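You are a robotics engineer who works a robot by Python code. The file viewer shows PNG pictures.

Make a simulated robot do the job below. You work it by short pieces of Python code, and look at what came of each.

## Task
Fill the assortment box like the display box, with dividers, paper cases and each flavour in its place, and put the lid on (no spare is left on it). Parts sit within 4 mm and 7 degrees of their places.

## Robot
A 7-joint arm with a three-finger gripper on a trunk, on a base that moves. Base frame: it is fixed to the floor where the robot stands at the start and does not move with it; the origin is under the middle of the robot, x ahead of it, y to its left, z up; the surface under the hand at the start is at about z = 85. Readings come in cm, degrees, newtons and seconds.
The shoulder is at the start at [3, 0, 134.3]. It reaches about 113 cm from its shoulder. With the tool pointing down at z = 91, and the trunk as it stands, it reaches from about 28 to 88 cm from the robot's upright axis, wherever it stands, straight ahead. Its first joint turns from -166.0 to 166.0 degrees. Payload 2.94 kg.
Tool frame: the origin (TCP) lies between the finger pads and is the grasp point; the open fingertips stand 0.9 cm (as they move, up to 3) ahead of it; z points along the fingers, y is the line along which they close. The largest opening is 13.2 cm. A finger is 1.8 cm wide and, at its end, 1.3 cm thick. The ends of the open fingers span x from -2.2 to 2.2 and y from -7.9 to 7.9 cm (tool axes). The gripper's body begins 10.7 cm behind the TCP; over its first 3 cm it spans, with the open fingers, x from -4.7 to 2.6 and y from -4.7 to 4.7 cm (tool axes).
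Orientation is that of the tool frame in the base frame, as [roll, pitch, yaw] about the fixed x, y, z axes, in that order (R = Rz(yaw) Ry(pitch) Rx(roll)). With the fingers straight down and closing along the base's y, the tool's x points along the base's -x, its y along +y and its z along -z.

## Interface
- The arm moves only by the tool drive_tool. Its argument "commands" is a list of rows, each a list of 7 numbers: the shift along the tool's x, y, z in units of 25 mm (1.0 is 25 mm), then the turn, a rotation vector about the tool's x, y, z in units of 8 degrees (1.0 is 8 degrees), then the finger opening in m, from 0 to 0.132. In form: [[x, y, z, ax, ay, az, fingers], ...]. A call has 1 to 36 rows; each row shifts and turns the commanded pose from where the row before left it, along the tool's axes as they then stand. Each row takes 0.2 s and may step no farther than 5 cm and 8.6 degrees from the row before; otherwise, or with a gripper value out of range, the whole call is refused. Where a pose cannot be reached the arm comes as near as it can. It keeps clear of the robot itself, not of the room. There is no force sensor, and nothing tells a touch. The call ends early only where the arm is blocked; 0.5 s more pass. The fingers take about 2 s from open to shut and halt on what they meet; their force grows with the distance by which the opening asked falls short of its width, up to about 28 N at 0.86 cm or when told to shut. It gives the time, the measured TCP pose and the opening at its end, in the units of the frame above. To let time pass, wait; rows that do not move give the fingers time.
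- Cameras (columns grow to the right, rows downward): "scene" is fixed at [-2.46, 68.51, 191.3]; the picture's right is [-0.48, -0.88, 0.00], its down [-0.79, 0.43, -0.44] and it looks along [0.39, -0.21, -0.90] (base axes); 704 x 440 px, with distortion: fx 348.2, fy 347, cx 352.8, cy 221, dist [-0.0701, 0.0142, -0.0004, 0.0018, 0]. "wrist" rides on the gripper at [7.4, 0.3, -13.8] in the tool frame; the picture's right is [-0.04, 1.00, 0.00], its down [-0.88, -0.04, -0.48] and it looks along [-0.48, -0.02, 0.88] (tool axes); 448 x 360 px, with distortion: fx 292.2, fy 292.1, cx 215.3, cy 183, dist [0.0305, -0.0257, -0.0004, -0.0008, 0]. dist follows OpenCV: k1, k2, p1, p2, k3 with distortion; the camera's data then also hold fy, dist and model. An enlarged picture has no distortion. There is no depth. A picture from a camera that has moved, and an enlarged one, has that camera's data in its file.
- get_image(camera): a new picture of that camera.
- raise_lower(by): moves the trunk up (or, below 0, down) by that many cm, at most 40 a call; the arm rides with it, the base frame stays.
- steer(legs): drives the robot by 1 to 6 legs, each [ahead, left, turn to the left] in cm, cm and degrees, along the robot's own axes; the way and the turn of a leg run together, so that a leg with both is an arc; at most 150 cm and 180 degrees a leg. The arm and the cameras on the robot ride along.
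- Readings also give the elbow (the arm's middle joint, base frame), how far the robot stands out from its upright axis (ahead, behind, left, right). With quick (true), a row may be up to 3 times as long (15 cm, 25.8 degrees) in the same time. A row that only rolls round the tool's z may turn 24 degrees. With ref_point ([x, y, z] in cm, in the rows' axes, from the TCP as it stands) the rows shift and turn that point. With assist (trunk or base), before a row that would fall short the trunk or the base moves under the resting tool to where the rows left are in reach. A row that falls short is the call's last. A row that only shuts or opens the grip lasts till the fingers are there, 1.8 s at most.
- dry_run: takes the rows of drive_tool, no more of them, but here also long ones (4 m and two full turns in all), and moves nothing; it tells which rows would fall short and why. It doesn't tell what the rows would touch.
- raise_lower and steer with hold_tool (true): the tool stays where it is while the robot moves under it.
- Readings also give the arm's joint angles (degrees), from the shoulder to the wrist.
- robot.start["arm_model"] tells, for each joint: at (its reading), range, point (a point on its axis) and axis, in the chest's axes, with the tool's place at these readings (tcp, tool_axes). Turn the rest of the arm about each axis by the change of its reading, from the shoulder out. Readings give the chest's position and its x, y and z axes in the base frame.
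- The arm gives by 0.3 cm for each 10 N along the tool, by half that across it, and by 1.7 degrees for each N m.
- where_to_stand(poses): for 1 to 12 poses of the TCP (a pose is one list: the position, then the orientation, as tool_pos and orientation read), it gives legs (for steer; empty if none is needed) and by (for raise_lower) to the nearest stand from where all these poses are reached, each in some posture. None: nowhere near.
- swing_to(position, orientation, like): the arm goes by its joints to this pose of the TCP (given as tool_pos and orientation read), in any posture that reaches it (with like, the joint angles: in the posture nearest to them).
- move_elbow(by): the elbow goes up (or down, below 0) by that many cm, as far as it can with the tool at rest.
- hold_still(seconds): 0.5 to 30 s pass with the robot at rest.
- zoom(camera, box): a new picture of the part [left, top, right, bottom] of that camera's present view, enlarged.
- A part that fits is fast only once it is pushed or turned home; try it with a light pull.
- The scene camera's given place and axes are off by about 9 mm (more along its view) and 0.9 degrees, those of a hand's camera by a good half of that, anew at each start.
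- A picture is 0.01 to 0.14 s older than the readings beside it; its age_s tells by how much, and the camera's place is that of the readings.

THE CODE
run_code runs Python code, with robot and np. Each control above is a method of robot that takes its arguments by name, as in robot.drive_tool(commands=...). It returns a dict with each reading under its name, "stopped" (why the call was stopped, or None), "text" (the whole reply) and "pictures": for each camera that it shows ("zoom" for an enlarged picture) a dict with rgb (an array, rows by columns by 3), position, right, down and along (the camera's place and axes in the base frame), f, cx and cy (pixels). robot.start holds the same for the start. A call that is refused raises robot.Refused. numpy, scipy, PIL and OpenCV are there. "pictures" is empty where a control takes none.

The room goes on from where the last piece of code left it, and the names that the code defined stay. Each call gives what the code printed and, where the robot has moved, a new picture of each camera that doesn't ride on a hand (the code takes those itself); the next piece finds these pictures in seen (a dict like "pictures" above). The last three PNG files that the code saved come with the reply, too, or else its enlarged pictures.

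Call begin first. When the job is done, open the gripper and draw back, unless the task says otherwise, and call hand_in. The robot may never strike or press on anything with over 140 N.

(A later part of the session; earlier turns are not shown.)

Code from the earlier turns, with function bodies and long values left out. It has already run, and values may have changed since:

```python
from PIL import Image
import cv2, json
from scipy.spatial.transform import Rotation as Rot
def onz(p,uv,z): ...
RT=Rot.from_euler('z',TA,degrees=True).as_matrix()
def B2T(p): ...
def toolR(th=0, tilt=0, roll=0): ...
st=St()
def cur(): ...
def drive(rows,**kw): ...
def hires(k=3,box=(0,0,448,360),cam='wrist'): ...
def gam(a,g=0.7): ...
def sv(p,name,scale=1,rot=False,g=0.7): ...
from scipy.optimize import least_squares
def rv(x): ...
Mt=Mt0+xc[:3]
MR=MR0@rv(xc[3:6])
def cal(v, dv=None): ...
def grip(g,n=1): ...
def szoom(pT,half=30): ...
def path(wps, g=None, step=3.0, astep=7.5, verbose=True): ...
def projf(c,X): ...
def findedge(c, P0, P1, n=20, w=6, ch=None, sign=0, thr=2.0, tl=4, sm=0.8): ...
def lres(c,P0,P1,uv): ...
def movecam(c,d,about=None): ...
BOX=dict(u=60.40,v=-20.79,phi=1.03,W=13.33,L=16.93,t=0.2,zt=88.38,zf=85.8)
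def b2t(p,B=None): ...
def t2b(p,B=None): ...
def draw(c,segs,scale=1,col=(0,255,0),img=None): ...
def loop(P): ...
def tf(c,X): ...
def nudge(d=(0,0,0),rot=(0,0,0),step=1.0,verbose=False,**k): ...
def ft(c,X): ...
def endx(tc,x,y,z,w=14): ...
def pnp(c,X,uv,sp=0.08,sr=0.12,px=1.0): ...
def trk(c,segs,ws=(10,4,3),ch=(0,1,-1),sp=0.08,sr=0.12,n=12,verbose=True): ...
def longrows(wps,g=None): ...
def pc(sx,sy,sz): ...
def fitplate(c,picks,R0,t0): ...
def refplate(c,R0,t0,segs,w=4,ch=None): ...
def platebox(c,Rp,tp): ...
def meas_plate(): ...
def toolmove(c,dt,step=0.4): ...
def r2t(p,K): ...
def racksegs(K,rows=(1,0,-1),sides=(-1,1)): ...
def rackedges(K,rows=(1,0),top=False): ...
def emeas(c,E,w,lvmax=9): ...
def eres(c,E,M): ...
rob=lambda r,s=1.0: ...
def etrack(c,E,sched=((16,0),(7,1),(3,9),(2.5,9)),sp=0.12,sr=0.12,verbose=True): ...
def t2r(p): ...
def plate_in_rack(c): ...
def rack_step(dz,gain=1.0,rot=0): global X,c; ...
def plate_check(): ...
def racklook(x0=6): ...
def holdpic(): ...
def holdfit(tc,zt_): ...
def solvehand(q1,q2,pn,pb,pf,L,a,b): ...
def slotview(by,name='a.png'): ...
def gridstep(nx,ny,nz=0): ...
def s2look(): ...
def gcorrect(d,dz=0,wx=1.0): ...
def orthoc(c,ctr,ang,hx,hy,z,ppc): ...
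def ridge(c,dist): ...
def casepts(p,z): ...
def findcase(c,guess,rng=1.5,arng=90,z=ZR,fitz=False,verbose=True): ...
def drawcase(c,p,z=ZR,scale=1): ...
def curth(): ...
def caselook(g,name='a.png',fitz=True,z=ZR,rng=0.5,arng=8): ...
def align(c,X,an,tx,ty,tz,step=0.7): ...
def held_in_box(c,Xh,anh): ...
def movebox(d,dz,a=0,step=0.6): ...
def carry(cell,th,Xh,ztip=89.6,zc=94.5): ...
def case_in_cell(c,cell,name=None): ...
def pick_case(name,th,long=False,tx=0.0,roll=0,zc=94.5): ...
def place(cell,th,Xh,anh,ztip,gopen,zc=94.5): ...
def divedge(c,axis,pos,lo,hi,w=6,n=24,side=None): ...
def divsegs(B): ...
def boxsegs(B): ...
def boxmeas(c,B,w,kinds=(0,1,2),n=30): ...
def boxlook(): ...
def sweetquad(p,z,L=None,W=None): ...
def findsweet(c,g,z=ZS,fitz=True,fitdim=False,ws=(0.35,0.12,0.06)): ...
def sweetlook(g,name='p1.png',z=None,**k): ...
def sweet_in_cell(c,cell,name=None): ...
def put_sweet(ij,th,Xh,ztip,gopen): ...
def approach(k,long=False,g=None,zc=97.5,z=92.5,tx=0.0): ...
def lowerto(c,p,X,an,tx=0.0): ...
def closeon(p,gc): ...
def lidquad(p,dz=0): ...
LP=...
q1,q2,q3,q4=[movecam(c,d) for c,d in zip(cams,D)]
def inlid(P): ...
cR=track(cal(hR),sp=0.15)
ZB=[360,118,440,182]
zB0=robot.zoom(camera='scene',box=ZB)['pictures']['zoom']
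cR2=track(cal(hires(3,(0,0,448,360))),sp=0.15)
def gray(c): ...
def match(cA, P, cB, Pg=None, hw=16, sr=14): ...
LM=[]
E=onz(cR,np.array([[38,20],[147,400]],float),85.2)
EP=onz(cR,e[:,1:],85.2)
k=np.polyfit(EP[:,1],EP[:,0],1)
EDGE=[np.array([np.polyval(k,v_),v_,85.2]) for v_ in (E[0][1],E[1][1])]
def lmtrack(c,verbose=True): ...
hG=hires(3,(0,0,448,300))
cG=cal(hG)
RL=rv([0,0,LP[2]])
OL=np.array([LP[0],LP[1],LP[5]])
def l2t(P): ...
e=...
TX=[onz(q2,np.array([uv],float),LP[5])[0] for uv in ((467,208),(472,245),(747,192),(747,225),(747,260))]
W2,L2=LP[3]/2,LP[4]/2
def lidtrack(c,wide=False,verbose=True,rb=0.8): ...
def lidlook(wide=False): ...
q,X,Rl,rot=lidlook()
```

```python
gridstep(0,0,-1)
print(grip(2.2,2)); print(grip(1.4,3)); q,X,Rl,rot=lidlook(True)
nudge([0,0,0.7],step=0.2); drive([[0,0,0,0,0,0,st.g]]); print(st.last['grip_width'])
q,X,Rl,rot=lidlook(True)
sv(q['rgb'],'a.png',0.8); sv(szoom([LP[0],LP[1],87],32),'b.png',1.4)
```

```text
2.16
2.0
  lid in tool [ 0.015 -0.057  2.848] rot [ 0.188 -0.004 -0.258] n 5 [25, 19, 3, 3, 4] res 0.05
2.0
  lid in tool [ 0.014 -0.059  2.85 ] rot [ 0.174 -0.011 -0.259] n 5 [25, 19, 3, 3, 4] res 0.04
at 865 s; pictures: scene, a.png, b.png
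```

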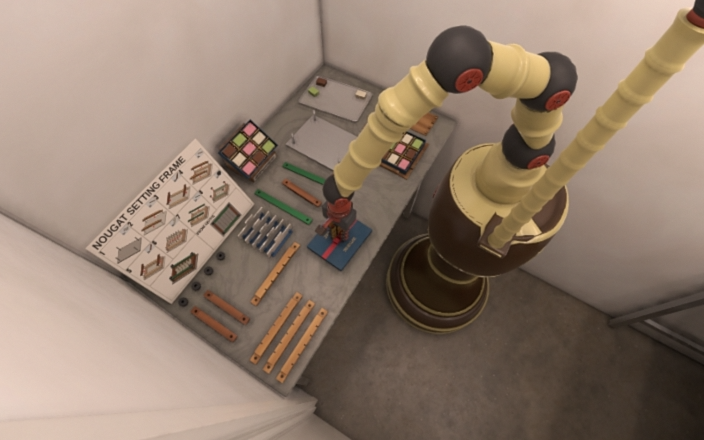

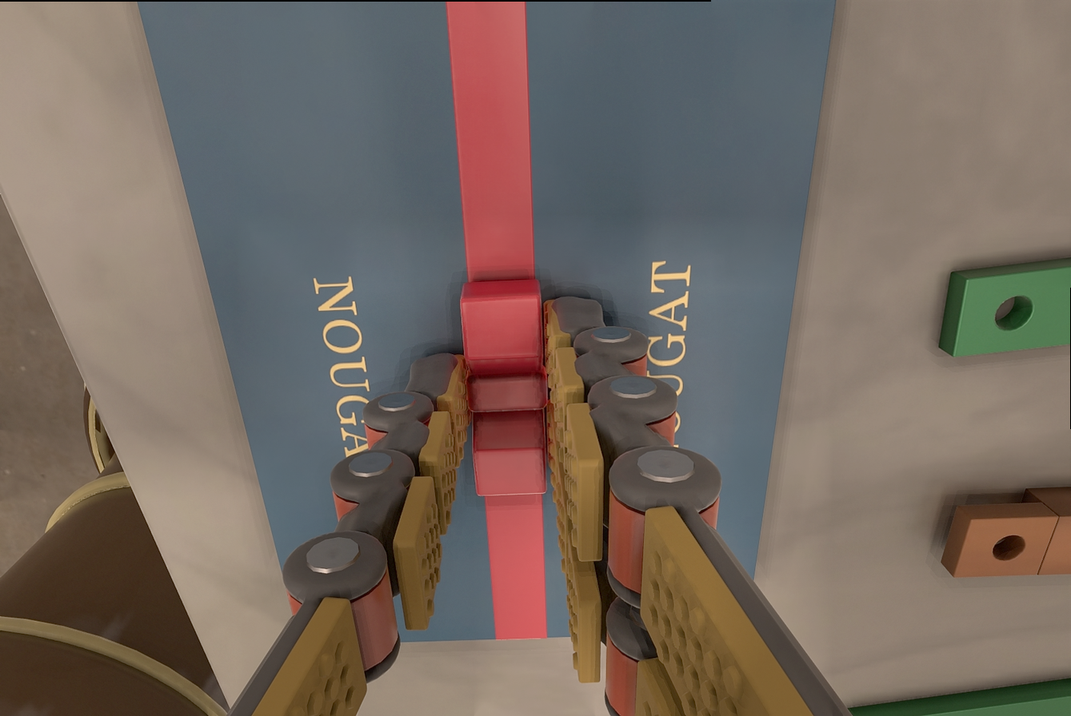

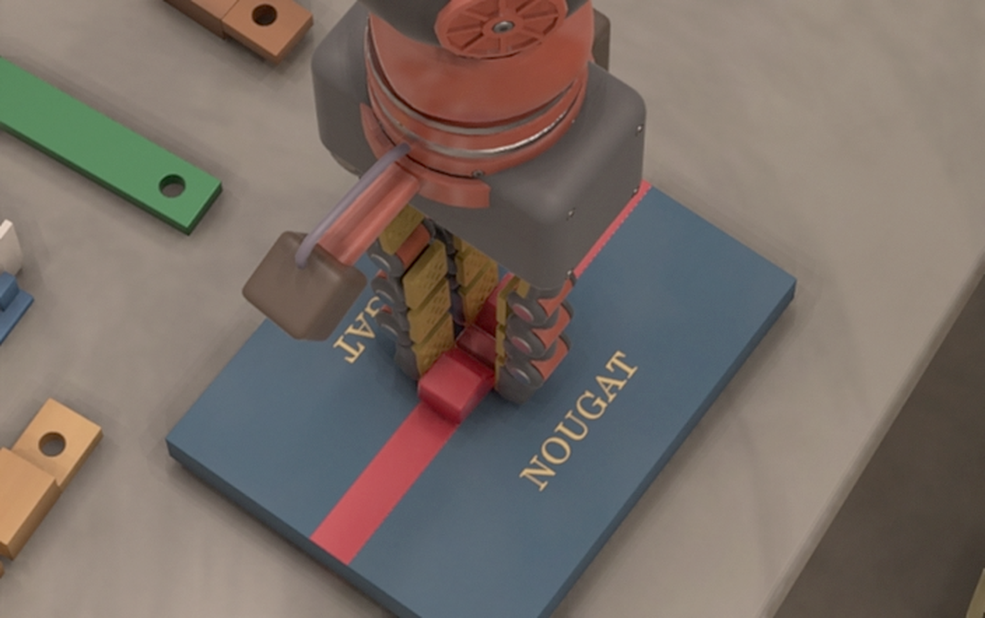

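```python
QH=(q['pt'].copy(),q['Rt'].copy())
def setpose(c,pt,Rt):
    q=dict(c); Rc=Rt@MR; q.update(position=pt+Rt@Mt,right=Rc[:,0],down=Rc[:,1],along=Rc[:,2],pt=pt,Rt=Rt); return q
def lid_vs_box():
    c=cal(hires(3,(0,0,448,360))); ql,X,Rl,rot=lidtrack(setpose(c,*QH),True); cb=lmtrack(c); st.c=cb
    Pt=ft(cb,X); Rt_=cb['Rt']@Rl; Pb=Pt-1.5*Rt_[:,2]
    r=np.degrees(Rot.from_matrix(rv([0,0,-BOX['phi']])@Rt_).as_rotvec()); Pb_=t2b(Pb)
    print('  lid bottom centre in box',Pb_[:2],'above rim %.2f'%(Pb[2]-BOX['zt']),'top z %.2f'%Pt[2],'rot',r,'| TCP',B2T(cur()[0]),'cmd',B2T(st.p))
    return Pb_[:2],Pb[2]-BOX['zt'],r
p0=B2T(st.p)
path([([p0[0],p0[1],96.5],None)],step=1.2)
path([([BOX['u'],BOX['v'],96.5],toolR(BOX['phi']-90-0.25))],step=1.5)
path([([BOX['u'],BOX['v'],94.3],None)],step=0.7); robot.hold_still(seconds=1)
P,hgt,r=lid_vs_box(); sv(st.c['rgb'],'a.png',0.8)
sv(robot.zoom(camera='scene',box=ZB)['pictures']['zoom'],'b.png',1.5)
```

```text
at [59.459 22.616 96.5  ] err [ 0.248 -0.08   0.06 ] rot [ 0.188 -0.212 -0.146] g 2.0 q [-44.  12.  39.  98.   0.  32. 138.]
at [ 60.453 -20.793  96.5  ] err [ 0.24  -0.103  0.13 ] rot [-0.198 -0.202 -0.407] g 2.0 q [ 12.  -2.  43. 115.  -0.  23.  78.]
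at [ 60.453 -20.793  94.3  ] err [ 0.148 -0.142  0.01 ] rot [-0.198 -0.202 -0.407] g 2.0 q [ 12.   0.  45. 114.  -0.  20.  78.]
  lid in tool [ 0.014 -0.057  2.85 ] rot [ 0.16  -0.038 -0.257] n 5 [25, 19, 3, 3, 4] res 0.05
  lm d [ 0.008 -0.008 -0.069 -0.163  0.208 -0.099] n 14 12 res 0.14
  lid bottom centre in box [ 0.114 -0.211] above rim 1.49 top z 91.46 rot [-0.403  0.168 -0.475] | TCP [ 60.601 -20.935  94.31 ] cmd [ 60.453 -20.793  94.3  ]
at 877 s; pictures: scene, a.png, b.png
```

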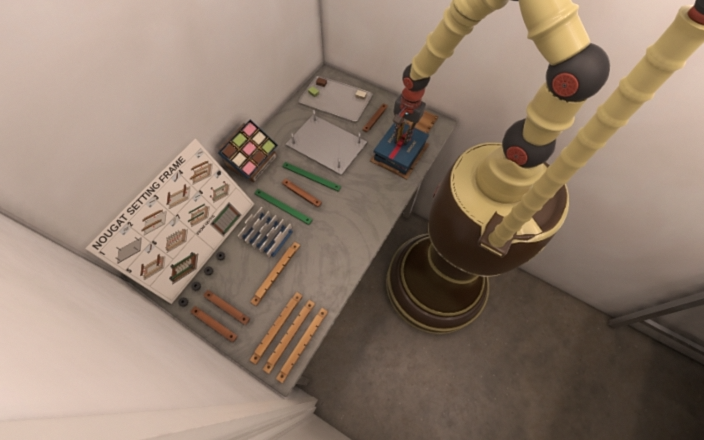

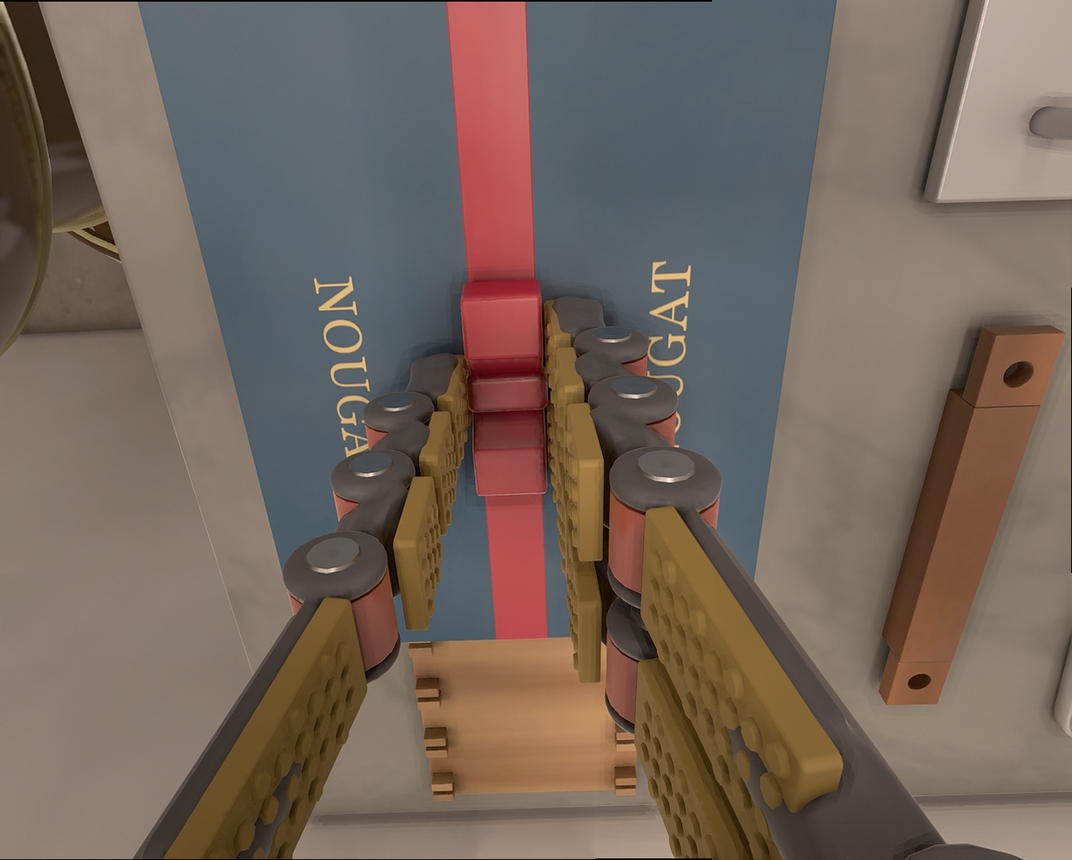

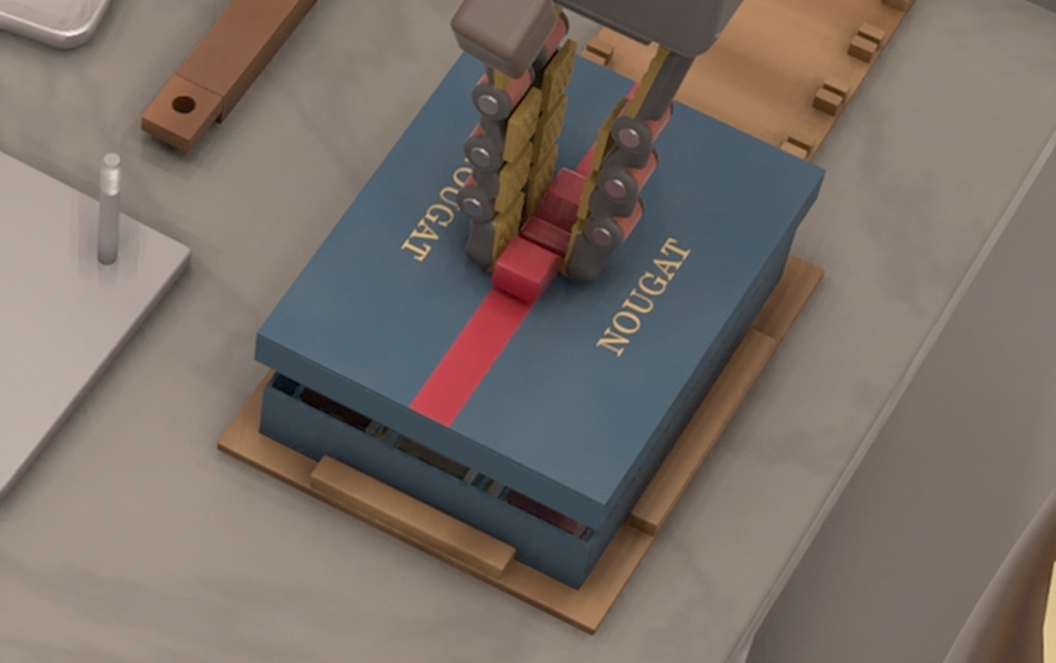

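```python
nudge(rv([0,0,BOX['phi']])@np.r_[-P,0.45-hgt],[0.35,-0.1,0.47],step=0.4); drive([[0,0,0,0,0,0,st.g]]*2)
P,hgt,r=lid_vs_box()
sv(robot.zoom(camera='scene',box=ZB)['pictures']['zoom'],'b.png',1.5)
```

```text
lid in tool [ 0.014 -0.057  2.851] rot [ 0.172 -0.026 -0.253] n 5 [25, 19, 3, 3, 4] res 0.04
  lm d [ 0.077 -0.058 -0.019 -0.205  0.16  -0.071] n 14 12 res 0.08
  lid bottom centre in box [0.075 0.07 ] above rim 0.50 top z 90.47 rot [0.264 0.097 0.   ] | TCP [ 60.433 -20.746  93.27 ] cmd [ 60.335 -20.584  93.262]
at 880 s; pictures: scene, b.png
```

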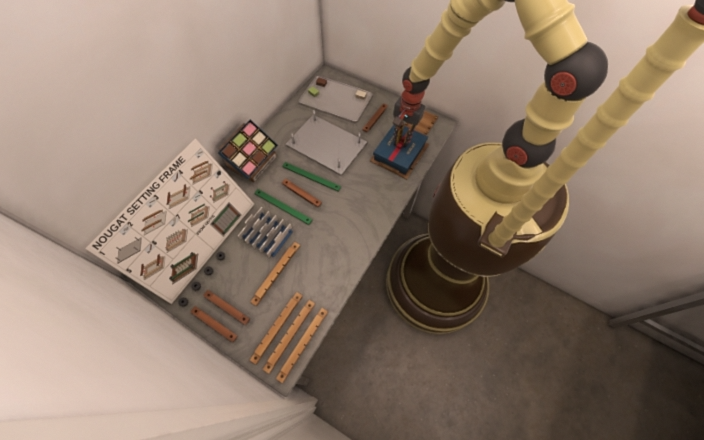

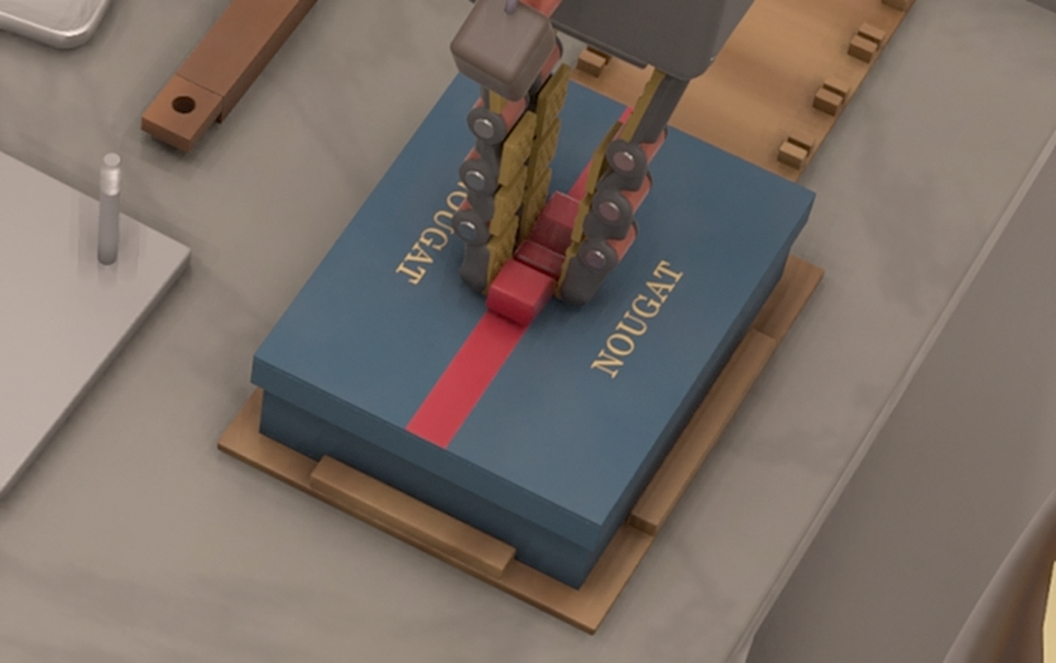

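```python
gcorrect(-P,dz=-0.2); drive([[0,0,0,0,0,0,st.g]]*2)
P,hgt,r=lid_vs_box()
def scam(z):
    return dict(rgb=z['rgb'],position=B2T(np.array(z['position'])),right=RT.T@np.array(z['right']),down=RT.T@np.array(z['down']),along=RT.T@np.array(z['along']),f=z['f'],cx=z['cx'],cy=z['cy'],pt=np.array([BOX['u'],BOX['v'],88.]),Rt=np.eye(3))
s0=scam(zB0); w2,l2=BOX['W']/2,BOX['L']/2
Cb=[b2t([w2,l2,0]),b2t([-w2,l2,0]),b2t([-w2,-l2,0])]; Cb=np.array([[a[0],a[1],BOX['zt']] for a in Cb])
U=np.array([(264,386),(590,545),(795,230)])/1.5
dS=least_squares(lambda d:np.r_[(projf(movecam(s0,d),Cb)-U).ravel(),d[:3]/2,d[3:]/0.5],np.zeros(6)).x
qs=movecam(s0,dS); print(dS,projf(qs,Cb)-U)
def scenelid(ztop,name='b.png'):
    z=robot.zoom(camera='scene',box=ZB)['pictures']['zoom']; q=movecam(scam(z),dS)
    Q=lidquad([BOX['u'],BOX['v'],BOX['phi'],LP[3],LP[4],ztop]); Qb=Q-[0,0,1.5]
    im=gam(z['rgb'],0.7); im=cv2.resize(im,None,fx=2,fy=2,interpolation=cv2.INTER_CUBIC)
    for uv in projf(q,np.r_[Q[:3],Qb[:3]]): cv2.circle(im,(int(round((uv[0]*2+0.5)*16)),int(round((uv[1]*2+0.5)*16))),24,(0,255,0),-1,cv2.LINE_AA,4)
    Image.fromarray(im).save(name); return q
qs1=scenelid(BOX['zt']+hgt+1.5)
```

```text
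lid in tool [ 0.014 -0.057  2.851] rot [ 0.168 -0.027 -0.253] n 5 [25, 19, 3, 3, 4] res 0.04
  lm d [ 0.099 -0.03  -0.044 -0.169  0.148 -0.105] n 14 12 res 0.08
  lid bottom centre in box [-0.03  -0.026] above rim 0.29 top z 90.26 rot [ 0.265  0.092 -0.   ] | TCP [ 60.361 -20.831  93.09 ] cmd [ 60.285 -20.671  93.062]
[ 1.108 -0.834  2.936 -0.941  0.41   1.076] [[ 0.42   0.664]
 [-0.269  0.421]
 [-0.155 -1.161]]
at 881 s; pictures: scene, b.png
```

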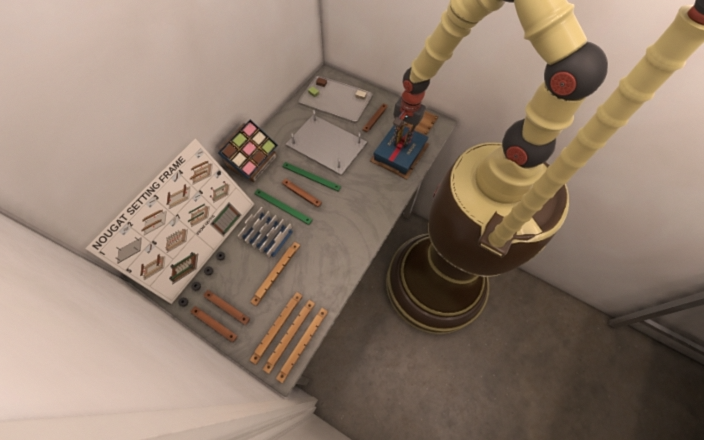

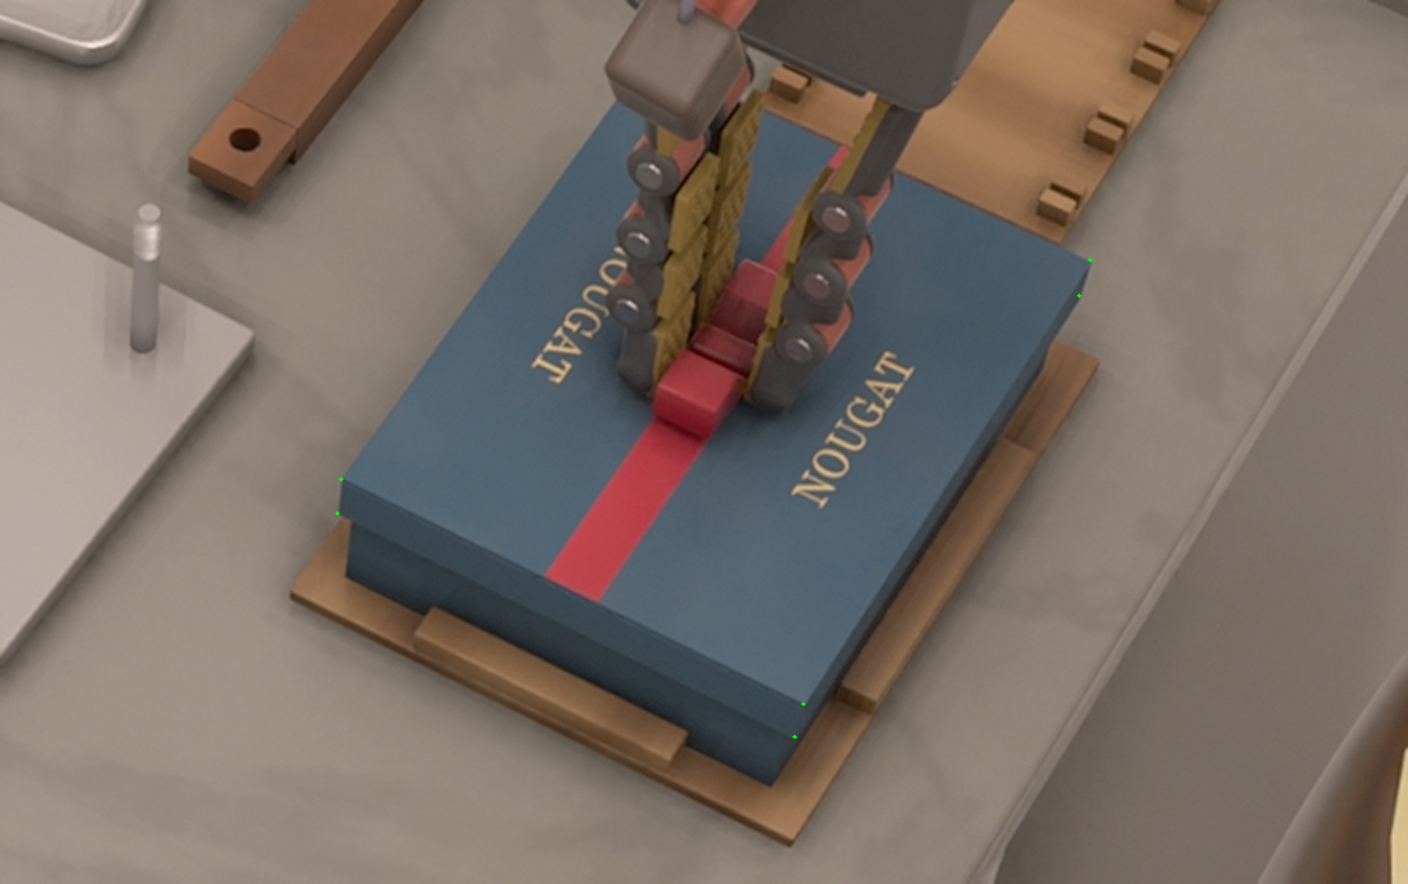

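```python
for k in range(3):
    gridstep(0,0,-2); drive([[0,0,0,0,0,0,st.g]])
    P,hgt,r=lid_vs_box()
    if np.abs(r[:2]).max()>0.8 or np.abs(P).max()>0.16: break
qs1=scenelid(BOX['zt']+hgt+1.5)
```

```text
lid in tool [ 0.014 -0.056  2.85 ] rot [ 0.188 -0.037 -0.253] n 5 [25, 19, 3, 3, 4] res 0.05
  lm d [ 0.079 -0.038 -0.106 -0.191  0.142 -0.133] n 14 12 res 0.11
  lid bottom centre in box [-0.011 -0.054] above rim 0.08 top z 90.05 rot [ 0.258  0.112 -0.002] | TCP [ 60.327 -20.95   93.05 ] cmd [ 60.285 -20.671  92.862]
  lid in tool [ 0.013 -0.048  2.77 ] rot [-0.308 -0.885 -0.625] n 5 [25, 17, 3, 3, 4] res 0.16
  lm d [ 0.012 -0.119 -0.046 -0.204  0.139 -0.104] n 14 12 res 0.13
  lid bottom centre in box [-0.031 -0.029] above rim -0.06 top z 89.91 rot [-0.573 -0.381  0.378] | TCP [ 60.446 -20.765  92.73 ] cmd [ 60.285 -20.671  92.662]
  lid in tool [ 0.008 -0.045  2.726] rot [-0.628 -1.465 -0.91 ] n 5 [25, 11, 3, 3, 4] res 0.12
  lm d [ 0.019 -0.096  0.024 -0.136  0.151 -0.081] n 14 12 res 0.10
  lid bottom centre in box [-0.    -0.098] above rim -0.24 top z 89.73 rot [-1.149 -0.718  0.662] | TCP [ 60.383 -20.833  92.44 ] cmd [ 60.285 -20.671  92.462]
at 885 s; pictures: scene, b.png
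```

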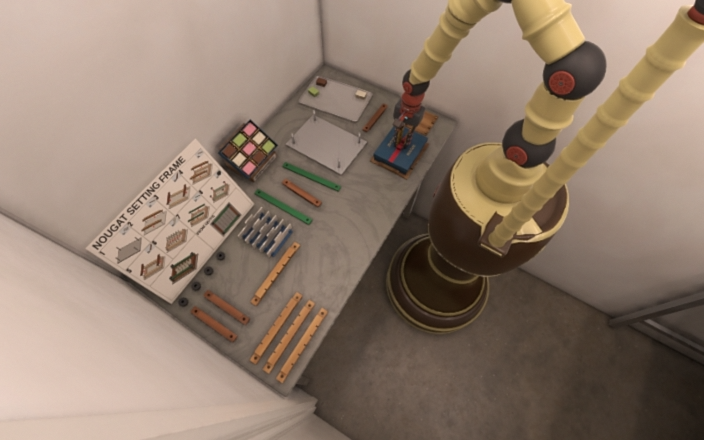

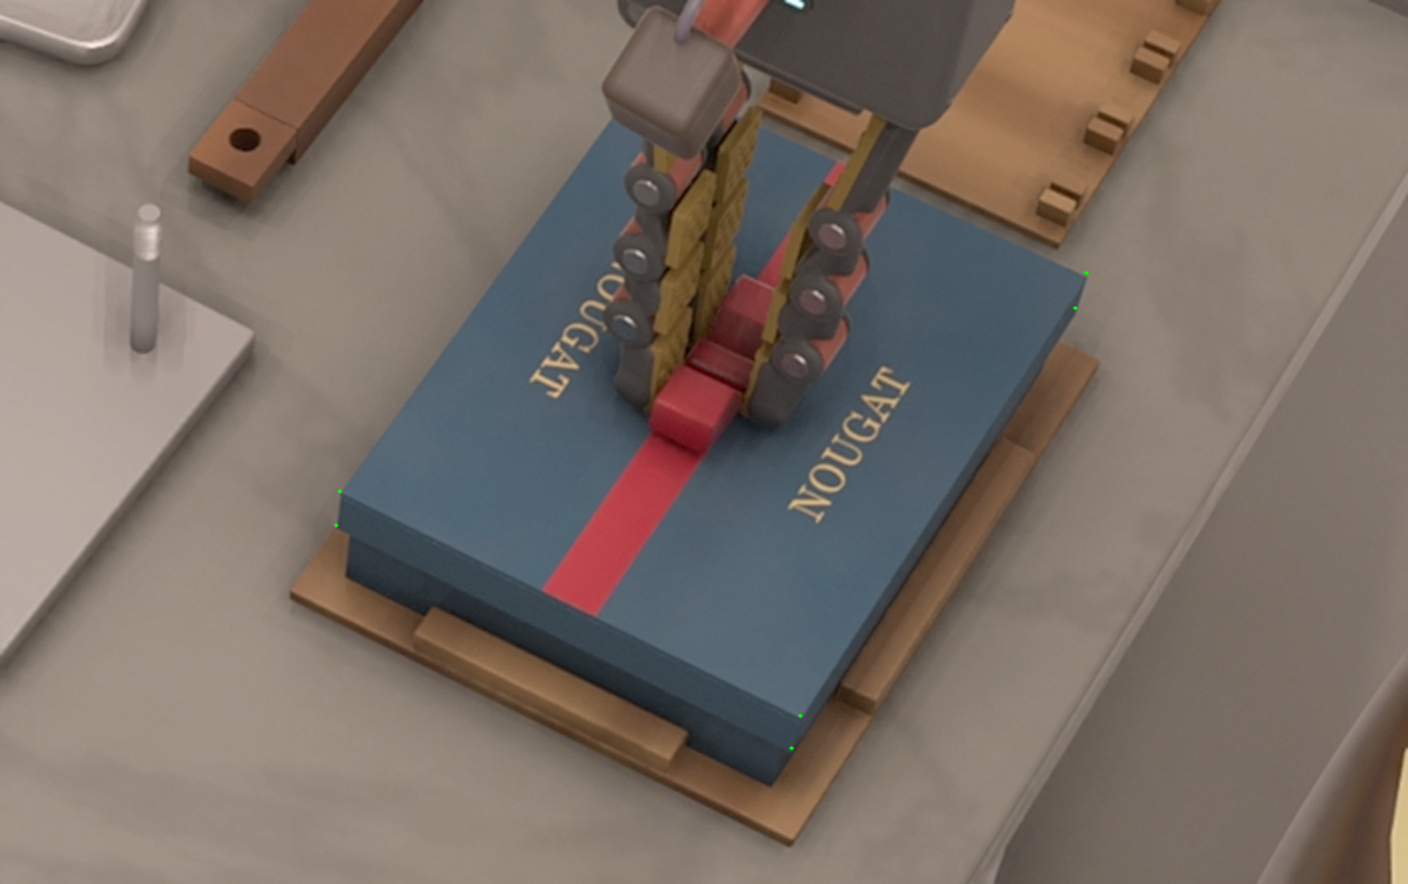

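```python
hN=hires(3,(0,0,448,360)); cN=setpose(cal(hN),*QH)
Image.fromarray(draw(cN,loop(lidquad(LP)))).save('a.png')
for P_ in TX+[l2t([0.9,2.6,1.4]),l2t([-0.9,2.6,1.4]),l2t([0.9,-2.6,1.4])]:
    uv,sc=match(q,P_,cN,hw=14,sr=8); print(None if uv is None else (uv-projf(q,[P_])[0]).round(2),round(float(sc),2))
for s in [(l2t([-W2,-3.5,0]),l2t([-W2,8.3,0]),(1,0,0)),(l2t([W2,0.5,0]),l2t([W2,8.3,0]),(1,0,0)),(l2t([-0.8,3.5,0]),l2t([-0.8,8.3,0]),(1,-1,0)),(l2t([-0.6,-L2,0.02]),l2t([0.6,-L2,0.02]),(0,1,0))]:
    for cc in (q,cN):
        e=findedge(cc,s[0],s[1],8,6,ch=s[2],thr=2,tl=3); print(lres(q,s[0],s[1],e[:,1:]).round(1))
```

```text
[ 0.25 -0.09] 1.0
[ 0.45 -0.17] 1.0
[ 0.66 -0.  ] 1.0
[0.39 0.01] 1.0
[ 0.38 -0.04] 1.0
[ 0.08 -0.29] 0.98
[ 0.69 -0.65] 0.98
[ 0.04 -0.04] 0.9
[-0.  0. -0.  0. -0. -0.  0.  0.]
[-0.4 -0.4 -0.5 -0.5 -0.5 -0.5 -0.6 -0.6]
[ 0.   0.1  0.   0.  -0.  -0.   0.  -0.1]
[-0.3 -0.3 -0.4 -0.4 -0.4 -0.5 -0.5 -0.4]
[0.7 0.8 0.8 0.8 0.8 0.8 0.9 0.9]
[0.3 0.4 0.4 0.4 0.4 0.4 0.4 0.4]
[0.2 0.4 0.5 0.4 0.2 0.4 0.5 0.3]
[-0.9 -1.1 -1.  -0.8 -0.9 -1.1 -1.1 -0.9]
at 885 s; pictures: a.png
```

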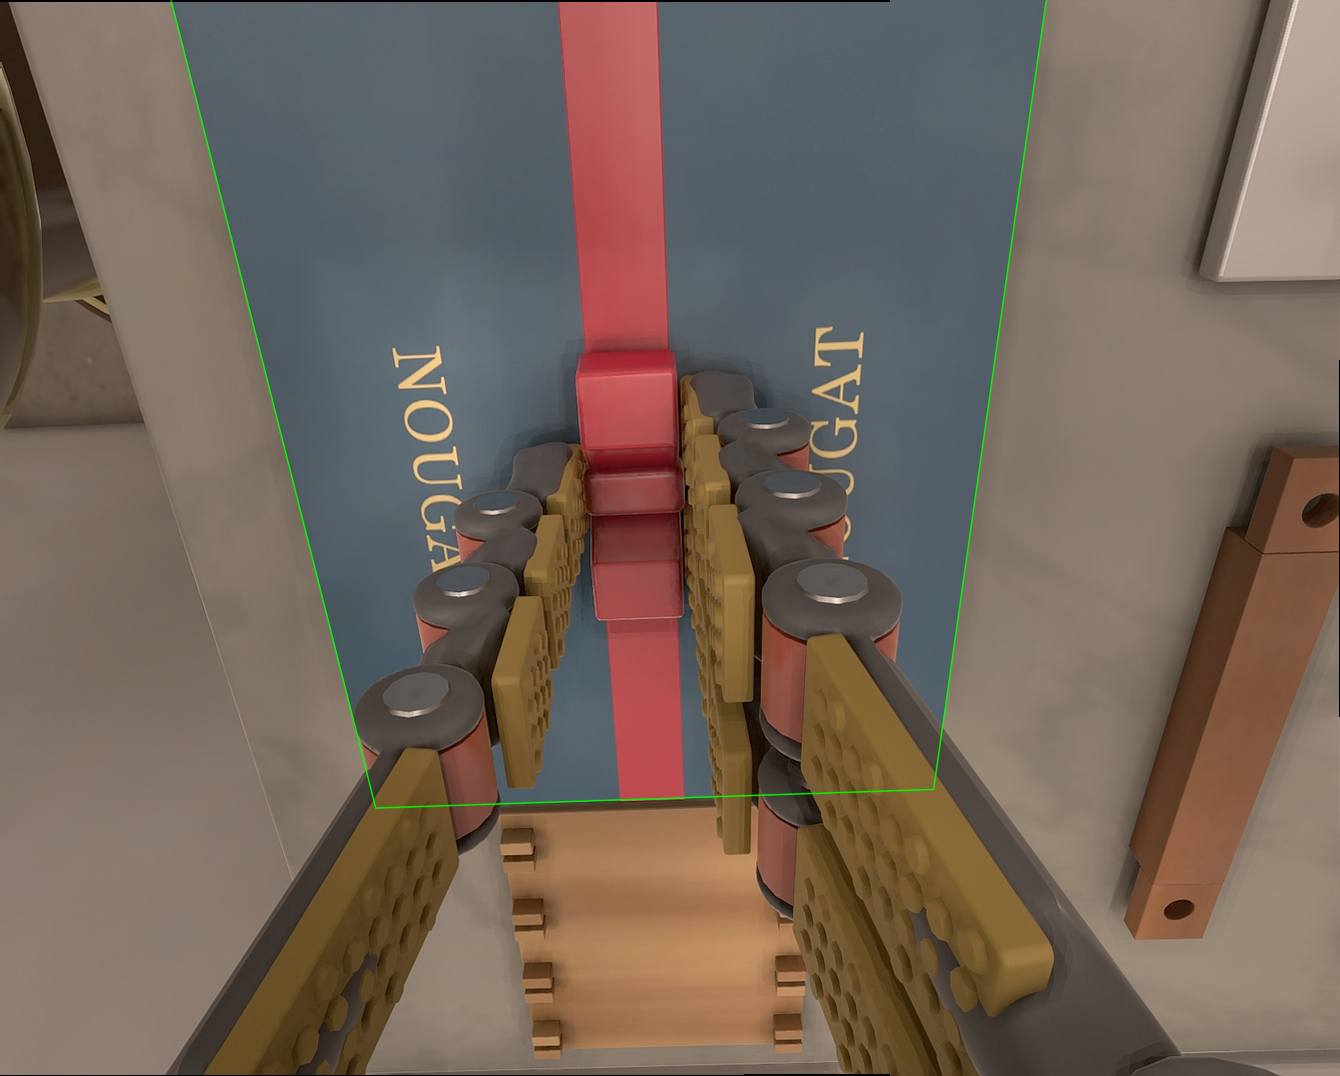

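```python
qH=q; XH=np.array([0.014,-0.057,2.85]); RlH=qH['Rt'].T@RL
def lid_vs_box2():
    c=cal(hires(3,(0,0,448,360))); cN=setpose(c,*QH); sh=[]
    for P_ in TX[:4]:
        uv,sc=match(qH,P_,cN,hw=14,sr=12); sh.append([9,9] if uv is None else uv-projf(qH,[P_])[0])
    cb=lmtrack(c,verbose=False); st.c=cb
    Pt=ft(cb,XH); Rt_=cb['Rt']@RlH; Pb=Pt-1.5*Rt_[:,2]
    r=np.degrees(Rot.from_matrix(rv([0,0,-BOX['phi']])@Rt_).as_rotvec()); Pb_=t2b(Pb)
    print('lid centre',Pb_[:2],'above rim %.2f'%(Pb[2]-BOX['zt']),'rot',r,'cmd z %.2f'%B2T(st.p)[2],'TCP z %.2f'%cb['pt'][2],'shift px',np.array(sh).round(1).tolist())
    return Pb_[:2],Pb[2]-BOX['zt'],r,np.abs(sh).max()
P,hgt,r,sh=lid_vs_box2()
for k in range(4):
    gridstep(0,0,-2); drive([[0,0,0,0,0,0,st.g]])
    P,hgt,r,sh=lid_vs_box2()
    if sh>2.5 or np.abs(P).max()>0.16: break
qs1=scenelid(BOX['zt']+hgt+1.5)
```

```text
lid centre [-0.033 -0.053] above rim -0.36 rot [0.309 0.082 0.013] cmd z 92.46 TCP z 92.46 shift px [[0.2, -0.1], [0.4, -0.2], [0.8, -0.0], [0.4, 0.0]]
lid centre [-0.072  0.013] above rim -0.52 rot [0.312 0.08  0.015] cmd z 92.26 TCP z 92.31 shift px [[0.2, -0.1], [0.4, -0.2], [0.6, 0.0], [0.4, 0.0]]
lid centre [-0.058 -0.009] above rim -0.77 rot [0.319 0.083 0.019] cmd z 92.06 TCP z 92.06 shift px [[0.2, -0.1], [0.4, -0.2], [0.7, -0.0], [0.4, 0.0]]
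lid centre [-0.052 -0.033] above rim -0.91 rot [0.334 0.064 0.03 ] cmd z 91.86 TCP z 91.91 shift px [[0.2, -0.1], [0.4, -0.2], [0.6, 0.0], [0.4, 0.0]]
lid centre [-0.08   0.026] above rim -1.12 rot [0.34  0.068 0.03 ] cmd z 91.66 TCP z 91.70 shift px [[0.2, -0.1], [0.5, -0.2], [0.6, 0.0], [0.4, 0.0]]
at 889 s; pictures: scene, b.png
```

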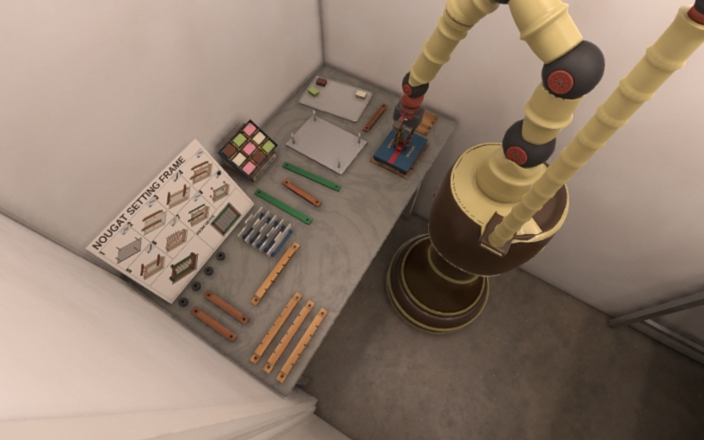

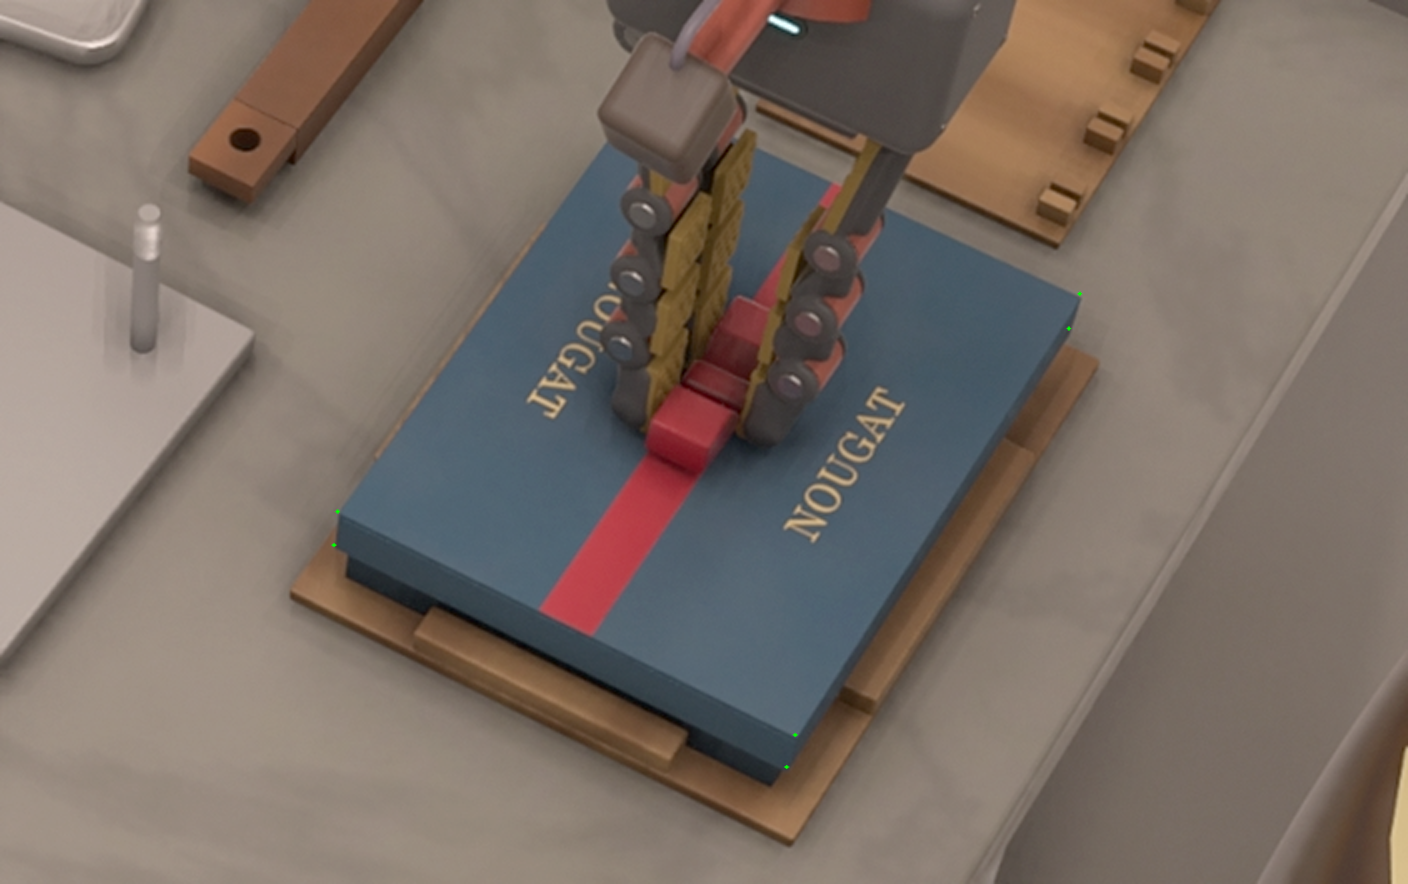

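```python
for k in range(4):
    gridstep(0,0,-2); drive([[0,0,0,0,0,0,st.g]])
    P,hgt,r,sh=lid_vs_box2(); lag=st.c['pt'][2]-B2T(st.p)[2]
    if sh>4 or lag>0.4: break
qs1=scenelid(BOX['zt']+0.2); print(st.last['grip_width'],st.last['stopped'])
```

```text
lid centre [-0.064 -0.004] above rim -1.33 rot [0.337 0.062 0.027] cmd z 91.46 TCP z 91.49 shift px [[0.2, -0.1], [0.4, -0.2], [0.6, 0.0], [0.4, 0.0]]
lid centre [-0.057 -0.032] above rim -1.40 rot [0.315 0.09  0.031] cmd z 91.26 TCP z 91.42 shift px [[0.2, -0.1], [0.4, -0.2], [0.5, -0.0], [0.3, -0.0]]
lid centre [-0.048 -0.037] above rim -1.44 rot [0.321 0.109 0.034] cmd z 91.06 TCP z 91.38 shift px [[0.1, -0.2], [0.4, -0.2], [0.6, -0.0], [0.2, -0.0]]
lid centre [-0.04  -0.039] above rim -1.45 rot [0.323 0.123 0.034] cmd z 90.86 TCP z 91.37 shift px [[0.1, -0.2], [0.3, -0.2], [0.4, -0.0], [0.2, 0.0]]
2.0 None
at 893 s; pictures: scene, b.png
```

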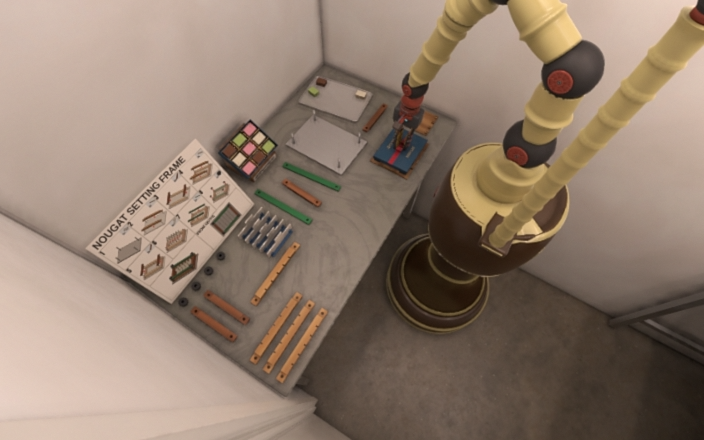

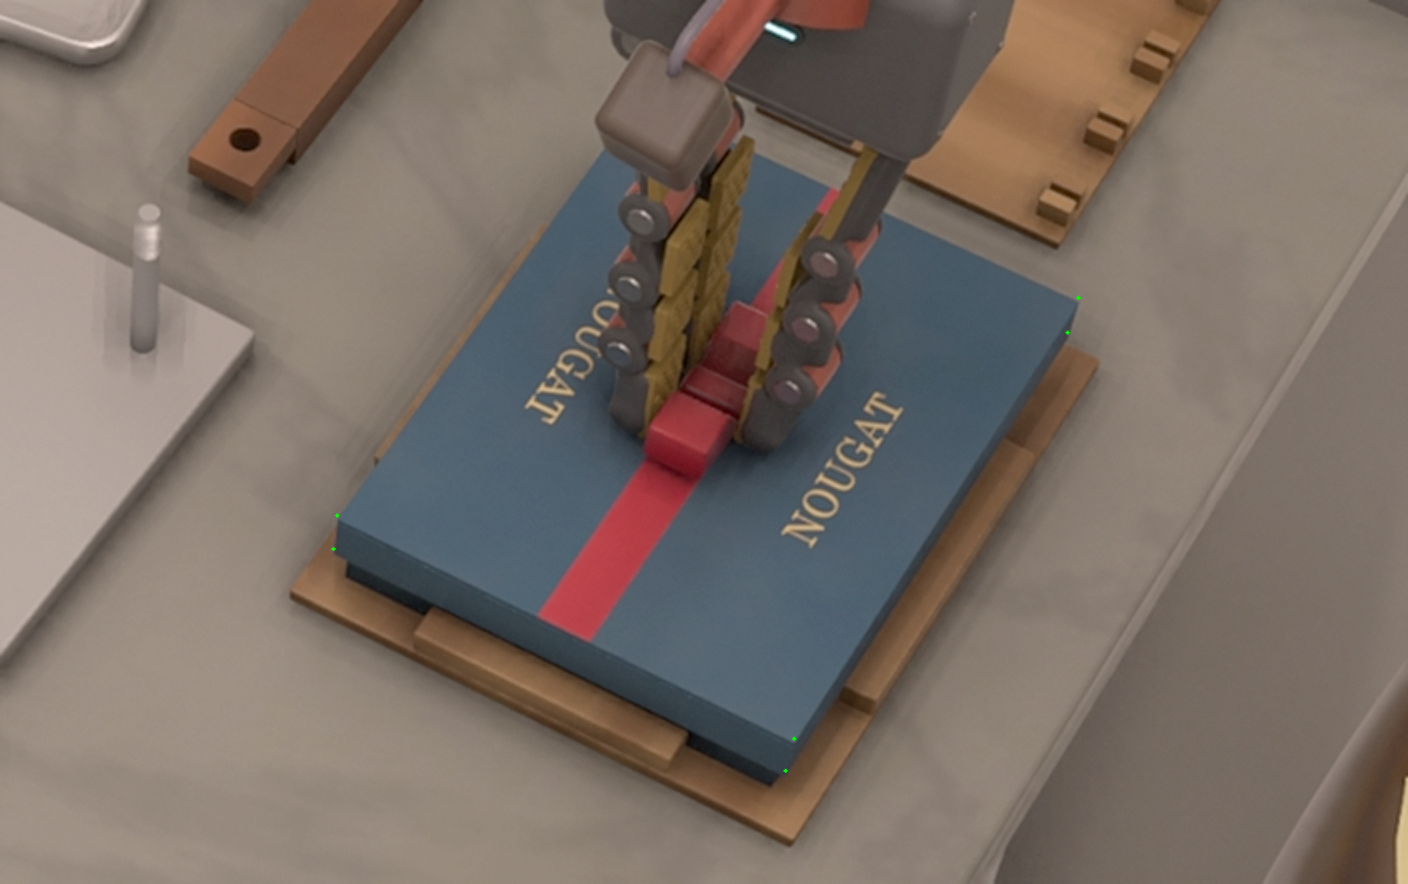

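```python
gridstep(0,0,5); drive([[0,0,0,0,0,0,st.g]]); P,hgt,r,sh=lid_vs_box2()
print(grip(3.4,3))
nudge([0,0,3],step=0.6)
path([([BOX['u'],BOX['v']+2.5,98.5],None)],g=12.5,step=2); robot.hold_still(seconds=1.5)
cE=lmtrack(cal(hires(3,(0,0,448,360))))
Image.fromarray(draw(cE,loop(lidquad([BOX['u'],BOX['v'],BOX['phi'],LP[3],LP[4],88.62])))).save('a.png')
qs1=scenelid(88.62)
```

```text
lid centre [-0.023 -0.064] above rim -1.38 rot [0.352 0.065 0.036] cmd z 91.36 TCP z 91.44 shift px [[0.2, -0.2], [0.5, -0.2], [0.6, -0.0], [0.3, -0.0]]
3.43
at [ 60.453 -18.293  98.5  ] err [ 0.189 -0.172 -0.03 ] rot [ 0.05   0.107 -0.277] g 12.21 q [  9.  -4.  42. 117.   1.  26.  80.]
  lm d [ 0.035 -0.001  0.002 -0.248  0.229 -0.109] n 8 12 res 0.17
at 901 s; pictures: scene, a.png, b.png
```

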